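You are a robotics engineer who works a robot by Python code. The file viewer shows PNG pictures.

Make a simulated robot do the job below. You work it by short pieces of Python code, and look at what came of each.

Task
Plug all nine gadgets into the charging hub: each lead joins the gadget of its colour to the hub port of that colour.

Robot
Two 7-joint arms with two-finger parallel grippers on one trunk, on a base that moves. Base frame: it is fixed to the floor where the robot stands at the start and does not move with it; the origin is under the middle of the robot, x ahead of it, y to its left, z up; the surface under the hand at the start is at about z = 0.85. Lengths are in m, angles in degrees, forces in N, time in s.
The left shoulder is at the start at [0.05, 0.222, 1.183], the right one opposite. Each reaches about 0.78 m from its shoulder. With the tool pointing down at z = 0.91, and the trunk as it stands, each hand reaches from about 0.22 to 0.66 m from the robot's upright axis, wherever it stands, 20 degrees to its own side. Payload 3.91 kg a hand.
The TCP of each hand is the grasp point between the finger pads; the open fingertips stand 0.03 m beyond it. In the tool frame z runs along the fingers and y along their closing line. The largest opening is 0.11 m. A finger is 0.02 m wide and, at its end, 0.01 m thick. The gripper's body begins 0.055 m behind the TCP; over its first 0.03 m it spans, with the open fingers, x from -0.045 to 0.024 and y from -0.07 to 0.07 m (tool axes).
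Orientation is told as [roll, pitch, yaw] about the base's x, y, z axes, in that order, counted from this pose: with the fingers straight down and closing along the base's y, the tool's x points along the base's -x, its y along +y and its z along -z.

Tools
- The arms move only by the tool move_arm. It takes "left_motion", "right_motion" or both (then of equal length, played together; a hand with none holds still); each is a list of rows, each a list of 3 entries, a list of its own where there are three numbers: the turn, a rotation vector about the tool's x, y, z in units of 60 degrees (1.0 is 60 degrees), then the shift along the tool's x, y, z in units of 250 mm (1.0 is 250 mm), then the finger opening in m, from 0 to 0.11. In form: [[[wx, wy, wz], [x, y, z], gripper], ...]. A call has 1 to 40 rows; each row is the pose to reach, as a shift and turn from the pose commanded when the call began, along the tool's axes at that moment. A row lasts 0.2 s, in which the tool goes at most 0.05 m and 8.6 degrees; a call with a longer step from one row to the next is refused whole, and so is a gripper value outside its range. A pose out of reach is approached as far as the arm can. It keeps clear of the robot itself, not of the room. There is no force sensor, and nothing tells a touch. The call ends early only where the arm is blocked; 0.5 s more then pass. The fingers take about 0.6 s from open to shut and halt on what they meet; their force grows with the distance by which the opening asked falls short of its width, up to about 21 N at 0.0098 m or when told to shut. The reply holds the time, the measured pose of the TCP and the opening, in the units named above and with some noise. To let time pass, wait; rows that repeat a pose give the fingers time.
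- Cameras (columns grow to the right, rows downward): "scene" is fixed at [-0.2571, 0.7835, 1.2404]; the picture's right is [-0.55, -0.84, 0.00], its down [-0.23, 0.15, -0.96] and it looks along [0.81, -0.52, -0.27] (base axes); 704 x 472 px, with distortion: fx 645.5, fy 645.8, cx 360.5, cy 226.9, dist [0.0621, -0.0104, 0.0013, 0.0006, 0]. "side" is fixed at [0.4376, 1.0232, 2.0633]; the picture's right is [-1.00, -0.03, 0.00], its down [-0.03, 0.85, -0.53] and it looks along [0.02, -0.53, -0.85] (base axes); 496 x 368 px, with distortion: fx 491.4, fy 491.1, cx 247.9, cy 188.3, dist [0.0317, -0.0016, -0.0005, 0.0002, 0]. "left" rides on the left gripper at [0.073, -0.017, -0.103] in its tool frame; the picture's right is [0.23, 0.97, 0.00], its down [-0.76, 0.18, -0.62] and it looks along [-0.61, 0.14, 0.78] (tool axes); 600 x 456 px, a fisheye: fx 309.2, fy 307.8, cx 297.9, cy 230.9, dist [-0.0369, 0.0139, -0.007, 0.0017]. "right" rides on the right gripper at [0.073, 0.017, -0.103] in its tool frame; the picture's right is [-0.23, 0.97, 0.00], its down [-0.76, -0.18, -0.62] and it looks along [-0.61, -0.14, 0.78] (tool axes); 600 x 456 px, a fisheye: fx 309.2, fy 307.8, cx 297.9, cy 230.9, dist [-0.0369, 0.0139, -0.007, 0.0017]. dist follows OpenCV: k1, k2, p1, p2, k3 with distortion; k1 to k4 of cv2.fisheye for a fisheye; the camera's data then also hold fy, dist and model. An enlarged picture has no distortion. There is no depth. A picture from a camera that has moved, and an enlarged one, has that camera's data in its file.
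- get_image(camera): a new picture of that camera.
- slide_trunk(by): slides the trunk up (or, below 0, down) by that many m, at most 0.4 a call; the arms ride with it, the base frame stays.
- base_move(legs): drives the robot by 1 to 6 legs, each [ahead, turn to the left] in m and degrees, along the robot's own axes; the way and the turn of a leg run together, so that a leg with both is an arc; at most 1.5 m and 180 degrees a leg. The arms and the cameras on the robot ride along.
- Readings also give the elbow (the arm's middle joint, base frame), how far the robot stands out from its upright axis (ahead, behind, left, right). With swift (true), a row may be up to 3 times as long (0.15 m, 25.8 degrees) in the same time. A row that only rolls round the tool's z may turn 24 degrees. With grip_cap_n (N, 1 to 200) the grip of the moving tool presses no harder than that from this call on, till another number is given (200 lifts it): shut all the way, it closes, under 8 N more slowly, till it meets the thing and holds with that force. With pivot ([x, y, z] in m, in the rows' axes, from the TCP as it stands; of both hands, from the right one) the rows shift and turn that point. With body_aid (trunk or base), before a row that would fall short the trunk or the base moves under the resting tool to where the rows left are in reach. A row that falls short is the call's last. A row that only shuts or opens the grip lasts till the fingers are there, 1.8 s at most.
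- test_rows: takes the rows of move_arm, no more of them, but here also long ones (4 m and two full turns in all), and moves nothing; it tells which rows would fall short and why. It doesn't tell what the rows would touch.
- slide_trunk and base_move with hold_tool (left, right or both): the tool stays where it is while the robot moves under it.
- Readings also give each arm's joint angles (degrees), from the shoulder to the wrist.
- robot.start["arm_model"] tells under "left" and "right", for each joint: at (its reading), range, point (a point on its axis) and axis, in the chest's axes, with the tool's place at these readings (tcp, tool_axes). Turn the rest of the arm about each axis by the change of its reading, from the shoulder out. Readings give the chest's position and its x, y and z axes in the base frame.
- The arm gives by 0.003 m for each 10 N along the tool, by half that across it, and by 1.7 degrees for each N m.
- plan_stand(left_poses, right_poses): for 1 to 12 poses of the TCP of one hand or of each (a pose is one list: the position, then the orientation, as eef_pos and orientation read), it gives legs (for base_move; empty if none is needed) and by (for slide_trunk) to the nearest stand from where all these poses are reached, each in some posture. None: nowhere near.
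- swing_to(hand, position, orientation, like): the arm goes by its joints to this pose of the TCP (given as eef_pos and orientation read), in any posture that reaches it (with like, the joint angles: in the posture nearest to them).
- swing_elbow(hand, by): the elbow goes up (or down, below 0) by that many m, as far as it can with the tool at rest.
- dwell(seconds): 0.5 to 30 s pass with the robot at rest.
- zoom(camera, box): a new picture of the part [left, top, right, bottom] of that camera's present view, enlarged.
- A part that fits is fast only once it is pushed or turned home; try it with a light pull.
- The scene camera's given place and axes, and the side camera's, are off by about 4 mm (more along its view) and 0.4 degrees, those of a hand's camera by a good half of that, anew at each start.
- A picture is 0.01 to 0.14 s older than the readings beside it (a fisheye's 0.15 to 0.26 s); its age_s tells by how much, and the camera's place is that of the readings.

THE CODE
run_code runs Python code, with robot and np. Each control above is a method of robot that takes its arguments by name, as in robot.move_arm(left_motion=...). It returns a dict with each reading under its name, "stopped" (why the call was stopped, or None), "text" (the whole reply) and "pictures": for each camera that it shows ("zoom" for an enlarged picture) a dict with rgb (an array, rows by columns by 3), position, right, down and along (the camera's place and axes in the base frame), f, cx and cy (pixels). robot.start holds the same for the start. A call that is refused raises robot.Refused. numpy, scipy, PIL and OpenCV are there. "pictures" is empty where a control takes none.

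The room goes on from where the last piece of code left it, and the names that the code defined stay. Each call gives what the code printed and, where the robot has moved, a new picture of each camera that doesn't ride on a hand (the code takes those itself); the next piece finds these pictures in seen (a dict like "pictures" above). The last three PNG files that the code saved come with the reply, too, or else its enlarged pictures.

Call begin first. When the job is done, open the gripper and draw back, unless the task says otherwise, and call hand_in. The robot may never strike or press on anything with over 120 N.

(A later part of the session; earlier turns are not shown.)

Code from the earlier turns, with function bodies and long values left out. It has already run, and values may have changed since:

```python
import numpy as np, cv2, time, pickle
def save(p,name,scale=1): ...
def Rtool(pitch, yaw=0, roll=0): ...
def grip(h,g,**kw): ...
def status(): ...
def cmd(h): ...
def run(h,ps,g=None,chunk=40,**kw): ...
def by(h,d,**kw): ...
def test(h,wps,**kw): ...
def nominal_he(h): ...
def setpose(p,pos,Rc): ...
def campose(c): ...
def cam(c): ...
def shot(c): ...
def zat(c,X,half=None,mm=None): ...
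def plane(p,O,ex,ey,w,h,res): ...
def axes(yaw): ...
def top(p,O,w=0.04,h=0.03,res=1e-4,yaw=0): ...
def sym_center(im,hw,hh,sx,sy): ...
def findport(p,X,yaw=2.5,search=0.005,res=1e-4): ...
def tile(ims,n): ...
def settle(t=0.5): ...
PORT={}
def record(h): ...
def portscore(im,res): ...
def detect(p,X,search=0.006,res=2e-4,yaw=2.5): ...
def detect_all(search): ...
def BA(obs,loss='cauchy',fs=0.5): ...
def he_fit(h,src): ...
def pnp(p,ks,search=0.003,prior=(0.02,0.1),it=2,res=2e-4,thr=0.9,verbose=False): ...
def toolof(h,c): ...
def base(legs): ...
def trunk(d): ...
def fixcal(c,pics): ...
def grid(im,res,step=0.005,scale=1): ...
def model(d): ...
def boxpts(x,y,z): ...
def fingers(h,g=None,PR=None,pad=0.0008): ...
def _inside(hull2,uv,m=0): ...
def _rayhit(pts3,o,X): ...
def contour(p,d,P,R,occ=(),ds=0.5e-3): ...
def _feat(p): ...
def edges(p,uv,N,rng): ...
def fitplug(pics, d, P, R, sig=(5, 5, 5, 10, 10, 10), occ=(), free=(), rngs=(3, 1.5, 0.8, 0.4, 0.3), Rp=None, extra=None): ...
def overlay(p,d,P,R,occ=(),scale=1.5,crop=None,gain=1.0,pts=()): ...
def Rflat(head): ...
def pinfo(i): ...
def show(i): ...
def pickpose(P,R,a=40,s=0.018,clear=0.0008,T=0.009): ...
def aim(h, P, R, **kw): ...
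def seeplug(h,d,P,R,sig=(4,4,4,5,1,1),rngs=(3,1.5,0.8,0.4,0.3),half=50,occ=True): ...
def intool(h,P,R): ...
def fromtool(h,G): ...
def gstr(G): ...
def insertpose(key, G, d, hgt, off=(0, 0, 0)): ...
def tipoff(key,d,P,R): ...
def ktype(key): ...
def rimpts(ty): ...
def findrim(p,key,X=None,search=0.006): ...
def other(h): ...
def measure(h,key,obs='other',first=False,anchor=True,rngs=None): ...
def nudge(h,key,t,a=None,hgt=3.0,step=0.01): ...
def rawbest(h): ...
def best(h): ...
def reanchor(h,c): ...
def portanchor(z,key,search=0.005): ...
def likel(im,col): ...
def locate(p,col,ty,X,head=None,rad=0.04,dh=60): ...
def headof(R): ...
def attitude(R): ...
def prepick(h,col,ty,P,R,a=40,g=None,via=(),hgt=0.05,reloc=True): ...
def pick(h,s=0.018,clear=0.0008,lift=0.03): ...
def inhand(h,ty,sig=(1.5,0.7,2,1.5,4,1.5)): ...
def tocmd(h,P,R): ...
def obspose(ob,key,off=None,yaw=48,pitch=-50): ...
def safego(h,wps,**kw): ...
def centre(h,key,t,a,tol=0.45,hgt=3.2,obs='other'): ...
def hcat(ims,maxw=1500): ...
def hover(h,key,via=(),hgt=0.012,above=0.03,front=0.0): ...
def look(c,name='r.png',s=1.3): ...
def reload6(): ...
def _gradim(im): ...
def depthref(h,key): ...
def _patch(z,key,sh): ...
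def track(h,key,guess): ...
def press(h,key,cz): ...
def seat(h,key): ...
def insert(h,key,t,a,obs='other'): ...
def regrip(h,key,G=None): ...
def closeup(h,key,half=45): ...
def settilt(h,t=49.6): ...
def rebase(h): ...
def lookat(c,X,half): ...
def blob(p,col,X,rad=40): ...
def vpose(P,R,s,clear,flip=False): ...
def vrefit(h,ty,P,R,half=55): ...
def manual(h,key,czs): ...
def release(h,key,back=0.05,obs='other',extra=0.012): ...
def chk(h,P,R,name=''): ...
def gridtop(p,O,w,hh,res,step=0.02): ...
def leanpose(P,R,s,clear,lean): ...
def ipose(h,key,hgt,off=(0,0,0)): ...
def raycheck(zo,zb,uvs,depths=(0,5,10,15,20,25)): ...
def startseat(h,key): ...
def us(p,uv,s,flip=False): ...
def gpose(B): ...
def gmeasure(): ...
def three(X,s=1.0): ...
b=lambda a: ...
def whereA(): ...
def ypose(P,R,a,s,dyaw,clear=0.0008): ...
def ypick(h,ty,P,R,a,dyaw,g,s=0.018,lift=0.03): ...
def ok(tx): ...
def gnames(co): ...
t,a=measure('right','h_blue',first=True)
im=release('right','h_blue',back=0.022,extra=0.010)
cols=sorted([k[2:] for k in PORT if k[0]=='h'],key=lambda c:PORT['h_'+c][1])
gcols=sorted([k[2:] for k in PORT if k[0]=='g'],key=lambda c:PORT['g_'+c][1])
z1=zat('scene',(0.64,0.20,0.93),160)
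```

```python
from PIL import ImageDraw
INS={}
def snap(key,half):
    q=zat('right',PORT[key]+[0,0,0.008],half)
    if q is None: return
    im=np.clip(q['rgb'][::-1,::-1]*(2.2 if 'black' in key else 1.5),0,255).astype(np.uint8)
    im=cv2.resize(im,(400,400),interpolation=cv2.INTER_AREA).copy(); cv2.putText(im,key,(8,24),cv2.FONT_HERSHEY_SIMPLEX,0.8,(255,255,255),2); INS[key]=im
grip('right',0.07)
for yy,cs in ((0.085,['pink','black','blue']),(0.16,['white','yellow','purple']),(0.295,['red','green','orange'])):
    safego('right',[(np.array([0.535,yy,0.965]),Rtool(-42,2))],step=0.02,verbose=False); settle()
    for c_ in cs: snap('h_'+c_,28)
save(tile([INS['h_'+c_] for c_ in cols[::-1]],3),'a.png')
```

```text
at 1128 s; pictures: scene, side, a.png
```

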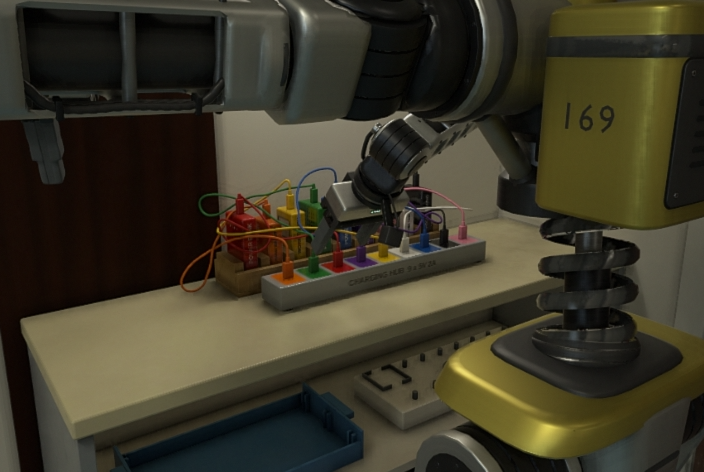

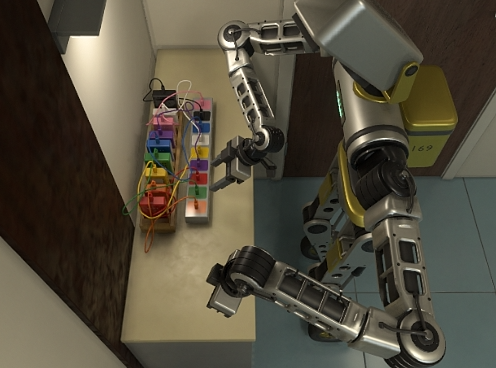

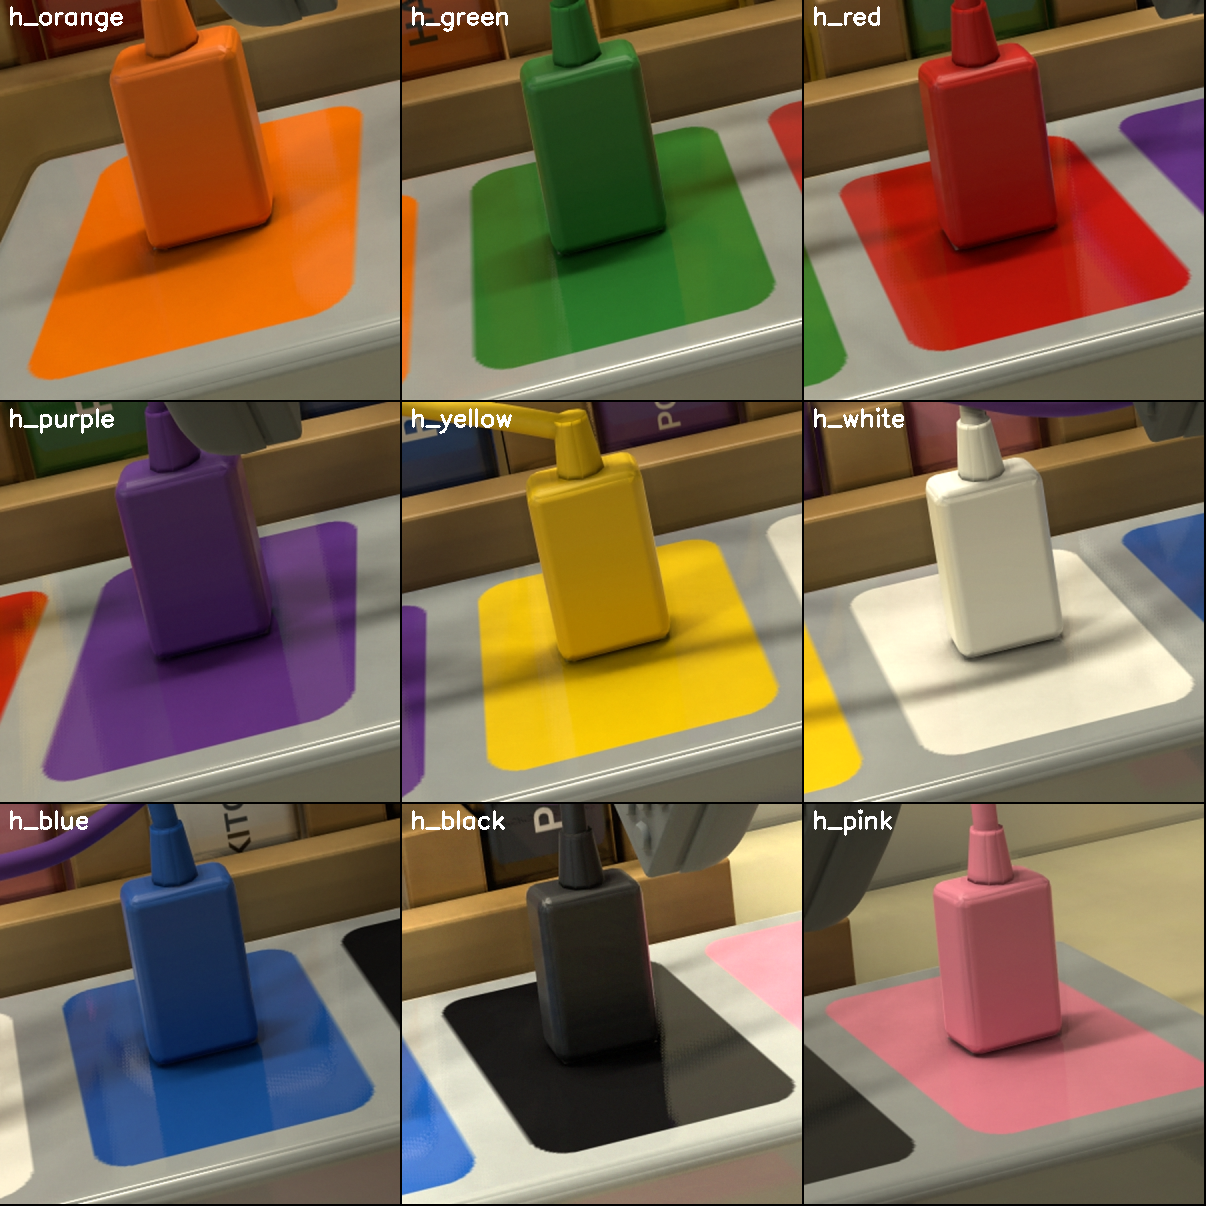

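```python
safego('right',[(np.array([0.53,0.30,1.05]),Rtool(-42,2))],step=0.02,verbose=False,g=0.09)
for yy,cs in ((0.33,['red','orange','yellow']),(0.195,['green','blue','purple']),(0.075,['pink','white','black'])):
    safego('right',[(np.array([0.575,yy,1.06]),Rtool(-43,2))],step=0.02,verbose=False); settle()
    for c_ in cs: snap('g_'+c_,24)
save(tile([INS['g_'+c_] for c_ in gcols[::-1]],3),'a.png'); status()
```

```text
left [0.5012, 0.6828, 1.12] [-0.1, -20.2, -20.4] 0.0 [115.7, 92.1, -102.1, 118.4, 94.6, -82.3, 3.4] elbow [0.1747, 0.804, 1.2362]
right [0.5772, 0.0752, 1.065] [-0.1, -42.1, 1.6] 0.0898 [90.4, 67.2, -98.3, 138.5, 42.5, -74.9, 81.0] elbow [0.3519, -0.2005, 1.2331]
base [0.1433, 0.2783, 3.2] chest [0.1433, 0.2775, 1.2364] out [0.449, 0.293, 0.58, 0.547] t 1135.9 [-0.476, 0.007]
at 1136 s; pictures: scene, side, a.png
```

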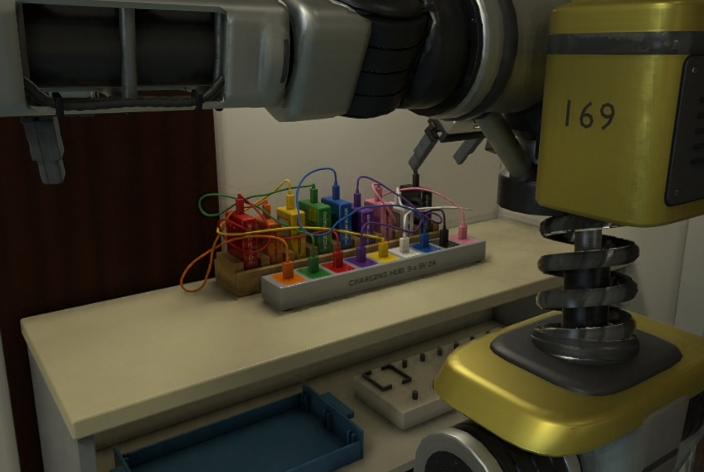

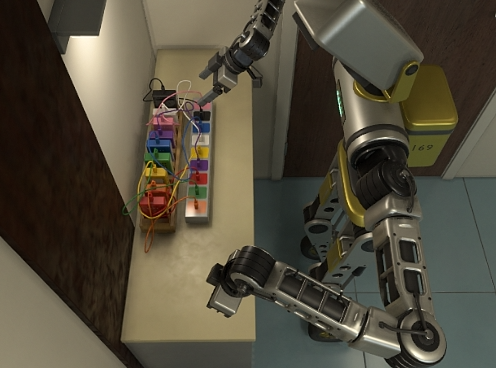

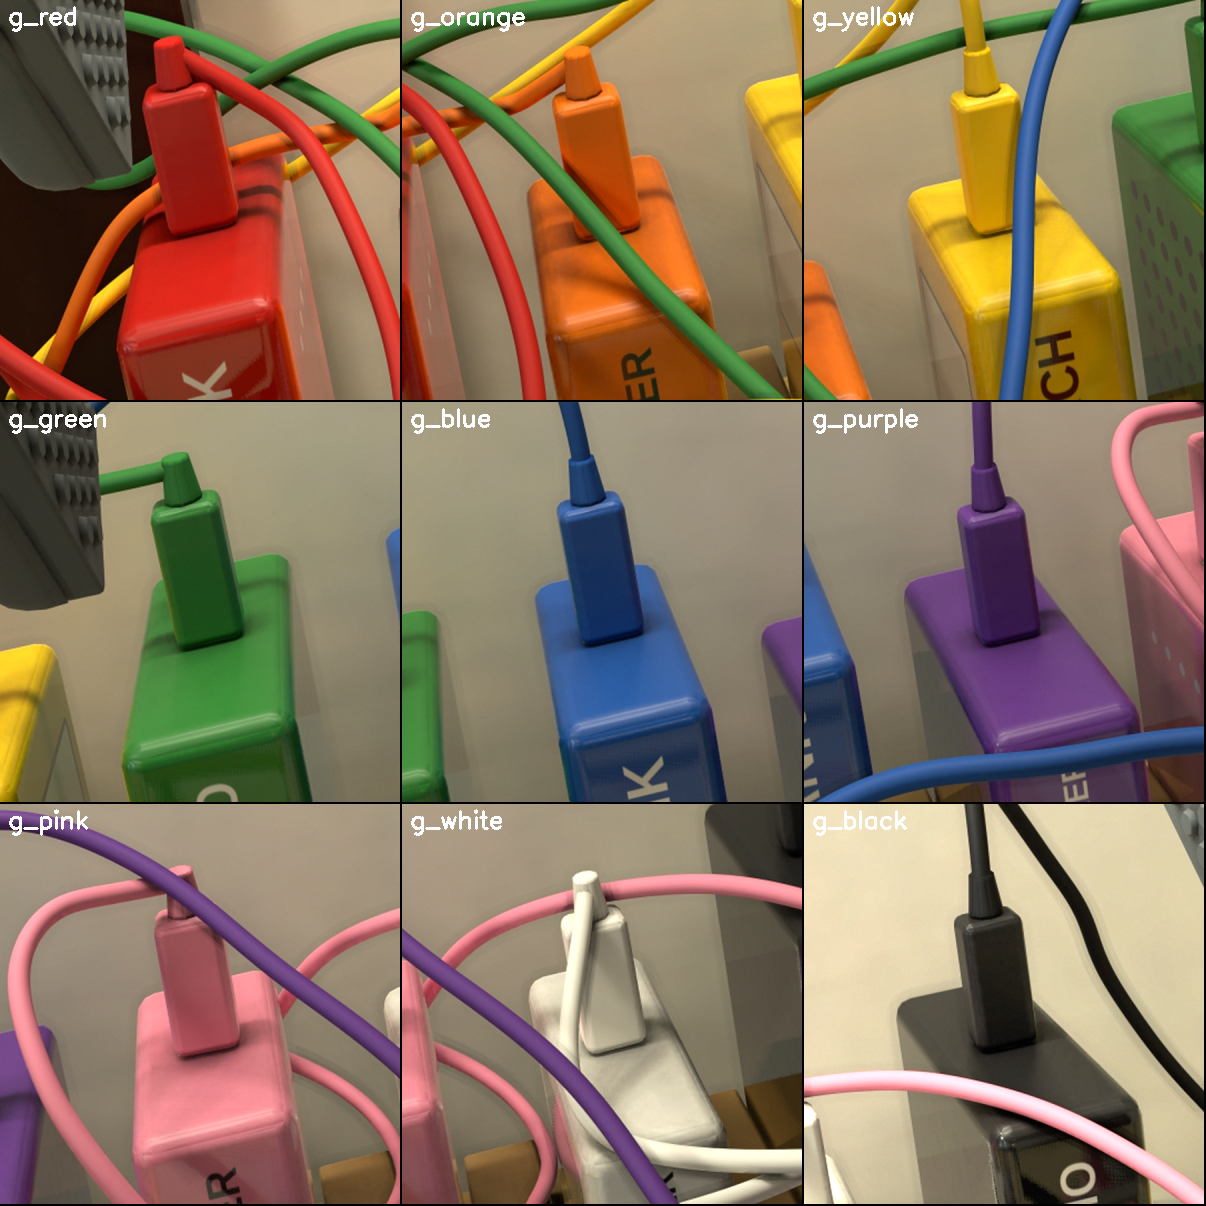

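```python
safego('right',[(np.array([0.54,0.12,1.05]),Rtool(-35,2))],step=0.02,verbose=False)
for yy,cs in ((0.10,['pink','white','black']),(0.195,['green','blue','purple']),(0.33,['red','orange','yellow'])):
    safego('right',[(np.array([0.54,yy,0.985]),Rtool(-42 if yy<0.15 else -47,2))],step=0.02,verbose=False); settle()
    for c_ in cs: snap('g_'+c_,20)
save(tile([INS['g_'+c_] for c_ in gcols[::-1]],3),'a.png')
s0=robot.start['pictures']['side']['rgb']; s1=shot('side')['rgb']
c0=robot.start['pictures']['scene']['rgb']; c1=shot('scene')['rgb']
save(tile([cv2.resize(q,(704,472)) for q in (c0,c1,s0,s1)],2),'b.png')
```

```text
at 1144 s; pictures: scene, side, a.png, b.png
```

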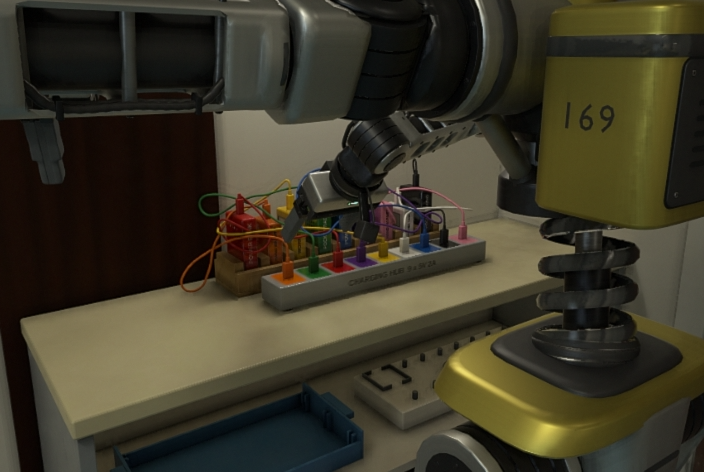

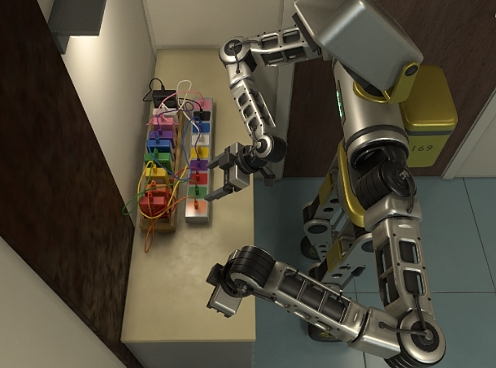

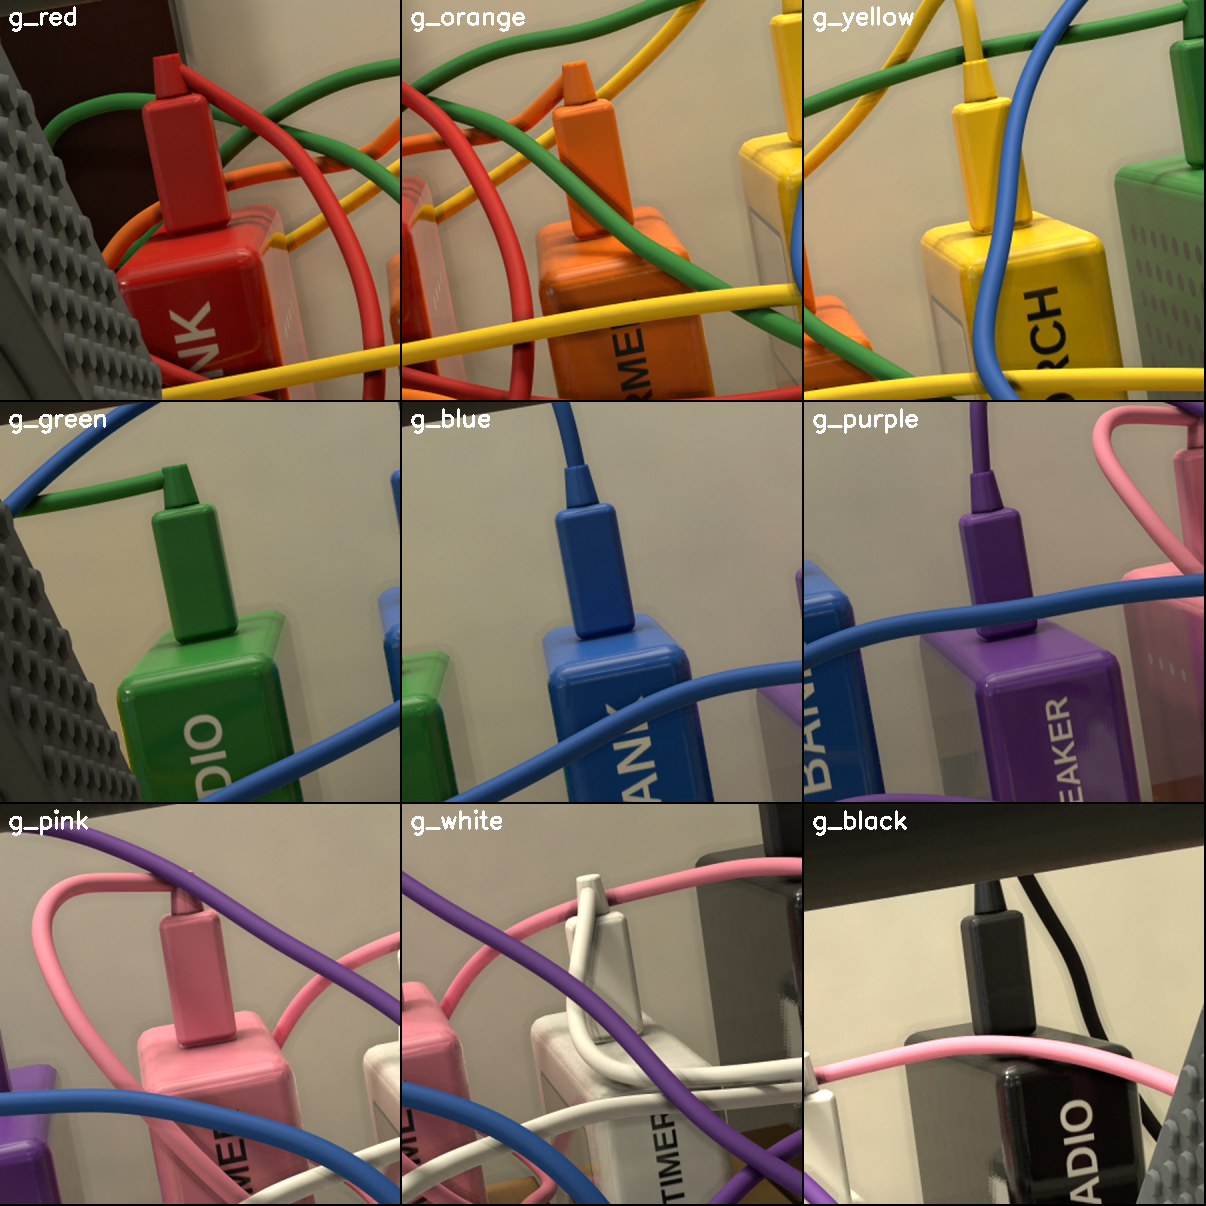

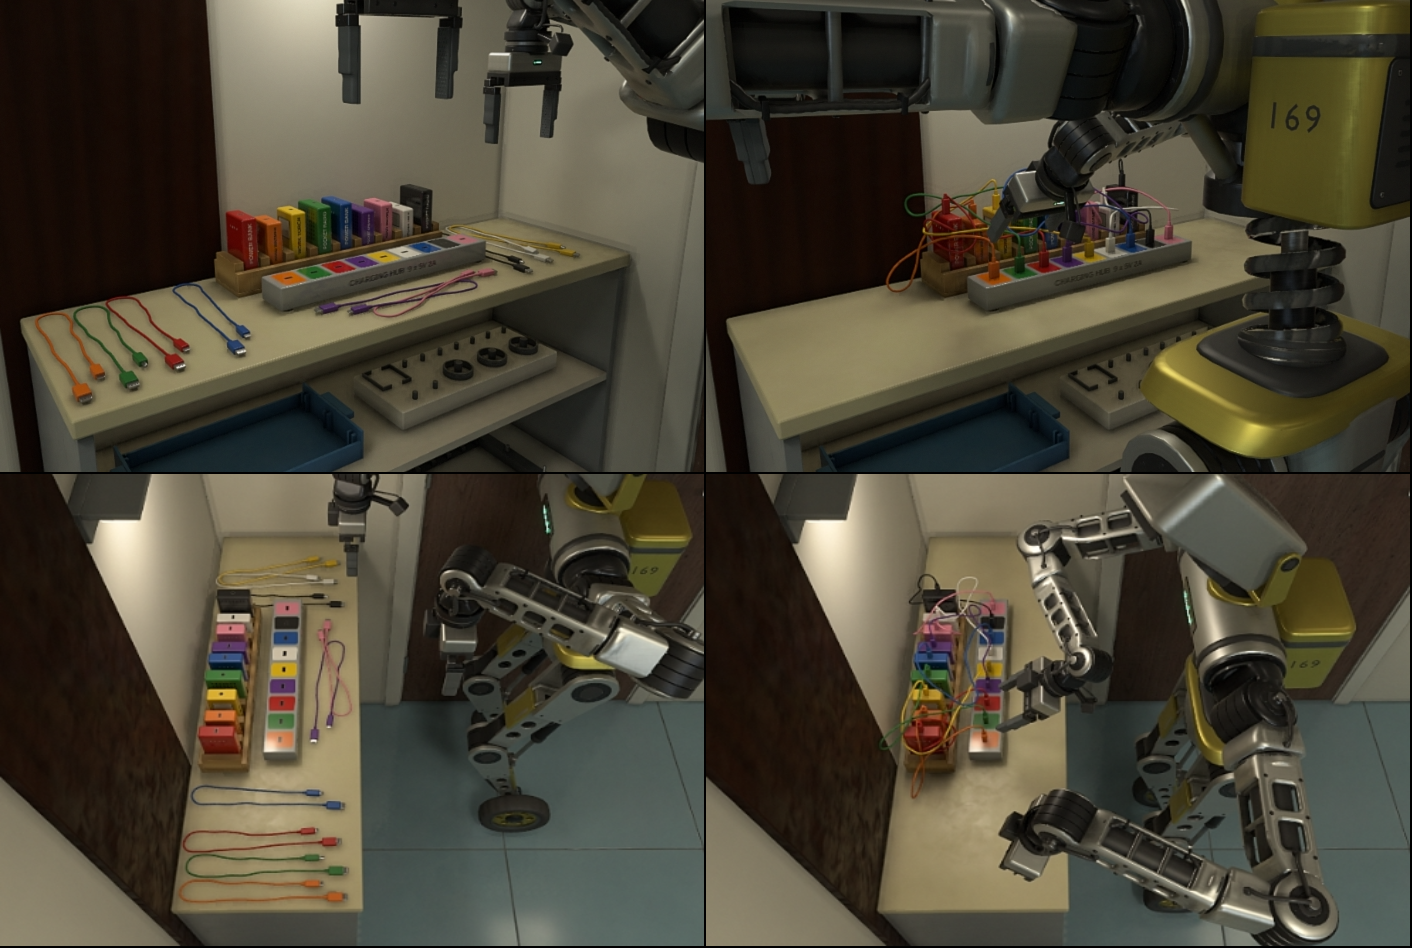

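```python
for cand in ([(np.array([0.51,0.30,1.04]),Rtool(-35,-5)),(np.array([0.47,0.16,1.17]),Rtool(-5,-10))],[(np.array([0.51,0.30,1.04]),Rtool(-35,-5)),(np.array([0.50,0.20,1.15]),Rtool(-10,-15))]):
    tx=test('right',cand); print(tx[:150])
    if 'every row' in tx: safego('right',cand,step=0.025,ang=6,g=0.10); break
grip('left',0.10)
cand=[(np.array([0.47,0.68,1.18]),Rtool(-12,-15))]
if 'every row' in test('left',cand): safego('left',cand)
settle(5.0); status()
z1=zat('scene',(0.64,0.22,0.93),165); z2=zat('side',(0.65,0.2,0.92),95)
save(hcat([np.clip(z1['rgb']*1.6,0,255).astype(np.uint8),np.clip(z2['rgb']*1.3,0,255).astype(np.uint8)]),'b.png')
```

```text
every row is in reach
right cmd [0.47 0.16 1.17] [ -0.  -5. -10.] err [4.1 0.2 5.9] [ 0.3   0.56 -0.08] gap 0.0998 q [ 105.8   43.2  -78.1  125.8  108.6 -101.6   98.6] elb [ 0.44 -0.12  1.3 ]
left cmd [0.47 0.68 1.18] [  0. -12. -15.] err [1.4 5.6 1.1] [ 0.02 -0.32 -0.38] gap 0.0998 q [ 120.6   88.2  -93.9  116.4  100.7 -101.2   11.4] elb [0.19 0.8  1.25]
left [0.4716, 0.6855, 1.1808] [0.0, -12.3, -15.5] 0.0998 [120.5, 88.2, -94.0, 116.4, 100.7, -101.1, 11.3] elbow [0.1881, 0.8015, 1.2472]
right [0.4743, 0.1606, 1.1756] [0.1, -4.5, -10.2] 0.0998 [105.8, 43.1, -78.2, 125.8, 108.5, -101.7, 98.7] elbow [0.4365, -0.116, 1.3011]
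base [0.1433, 0.2783, 3.2] chest [0.1445, 0.2766, 1.2353] out [0.385, 0.293, 0.579, 0.475] t 1153.7 [-0.476, 0.007]
at 1154 s; pictures: scene, side, b.png
```

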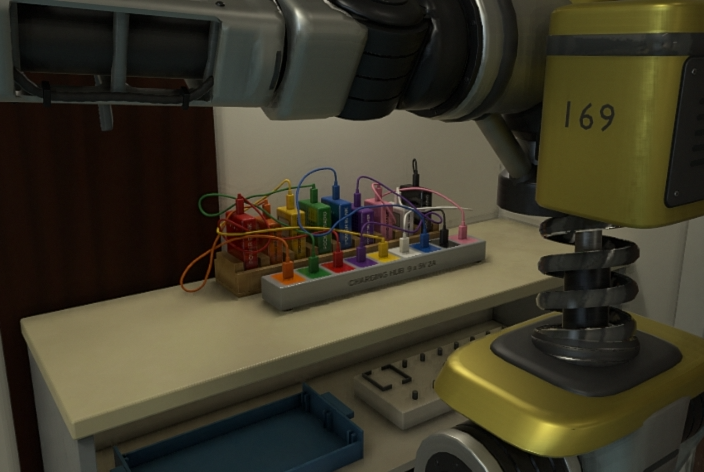

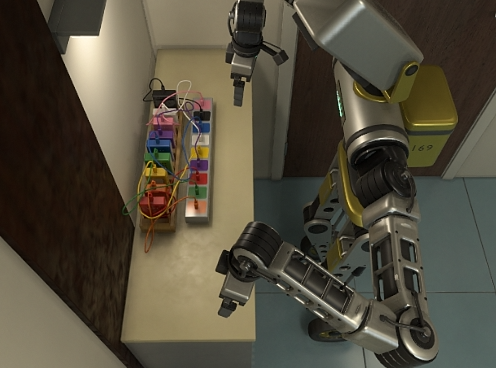

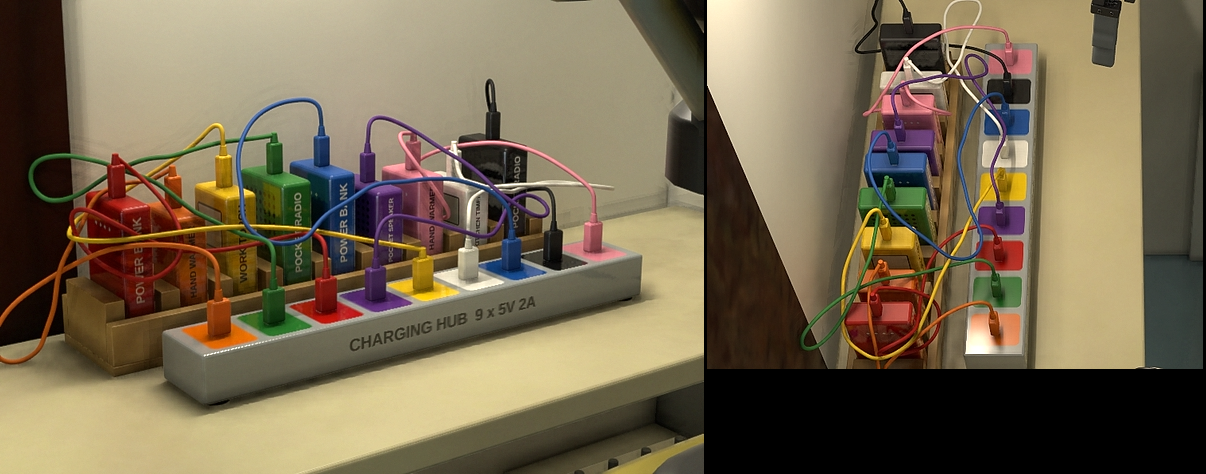

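Request:
hand_in()

```text
Handed in.
```

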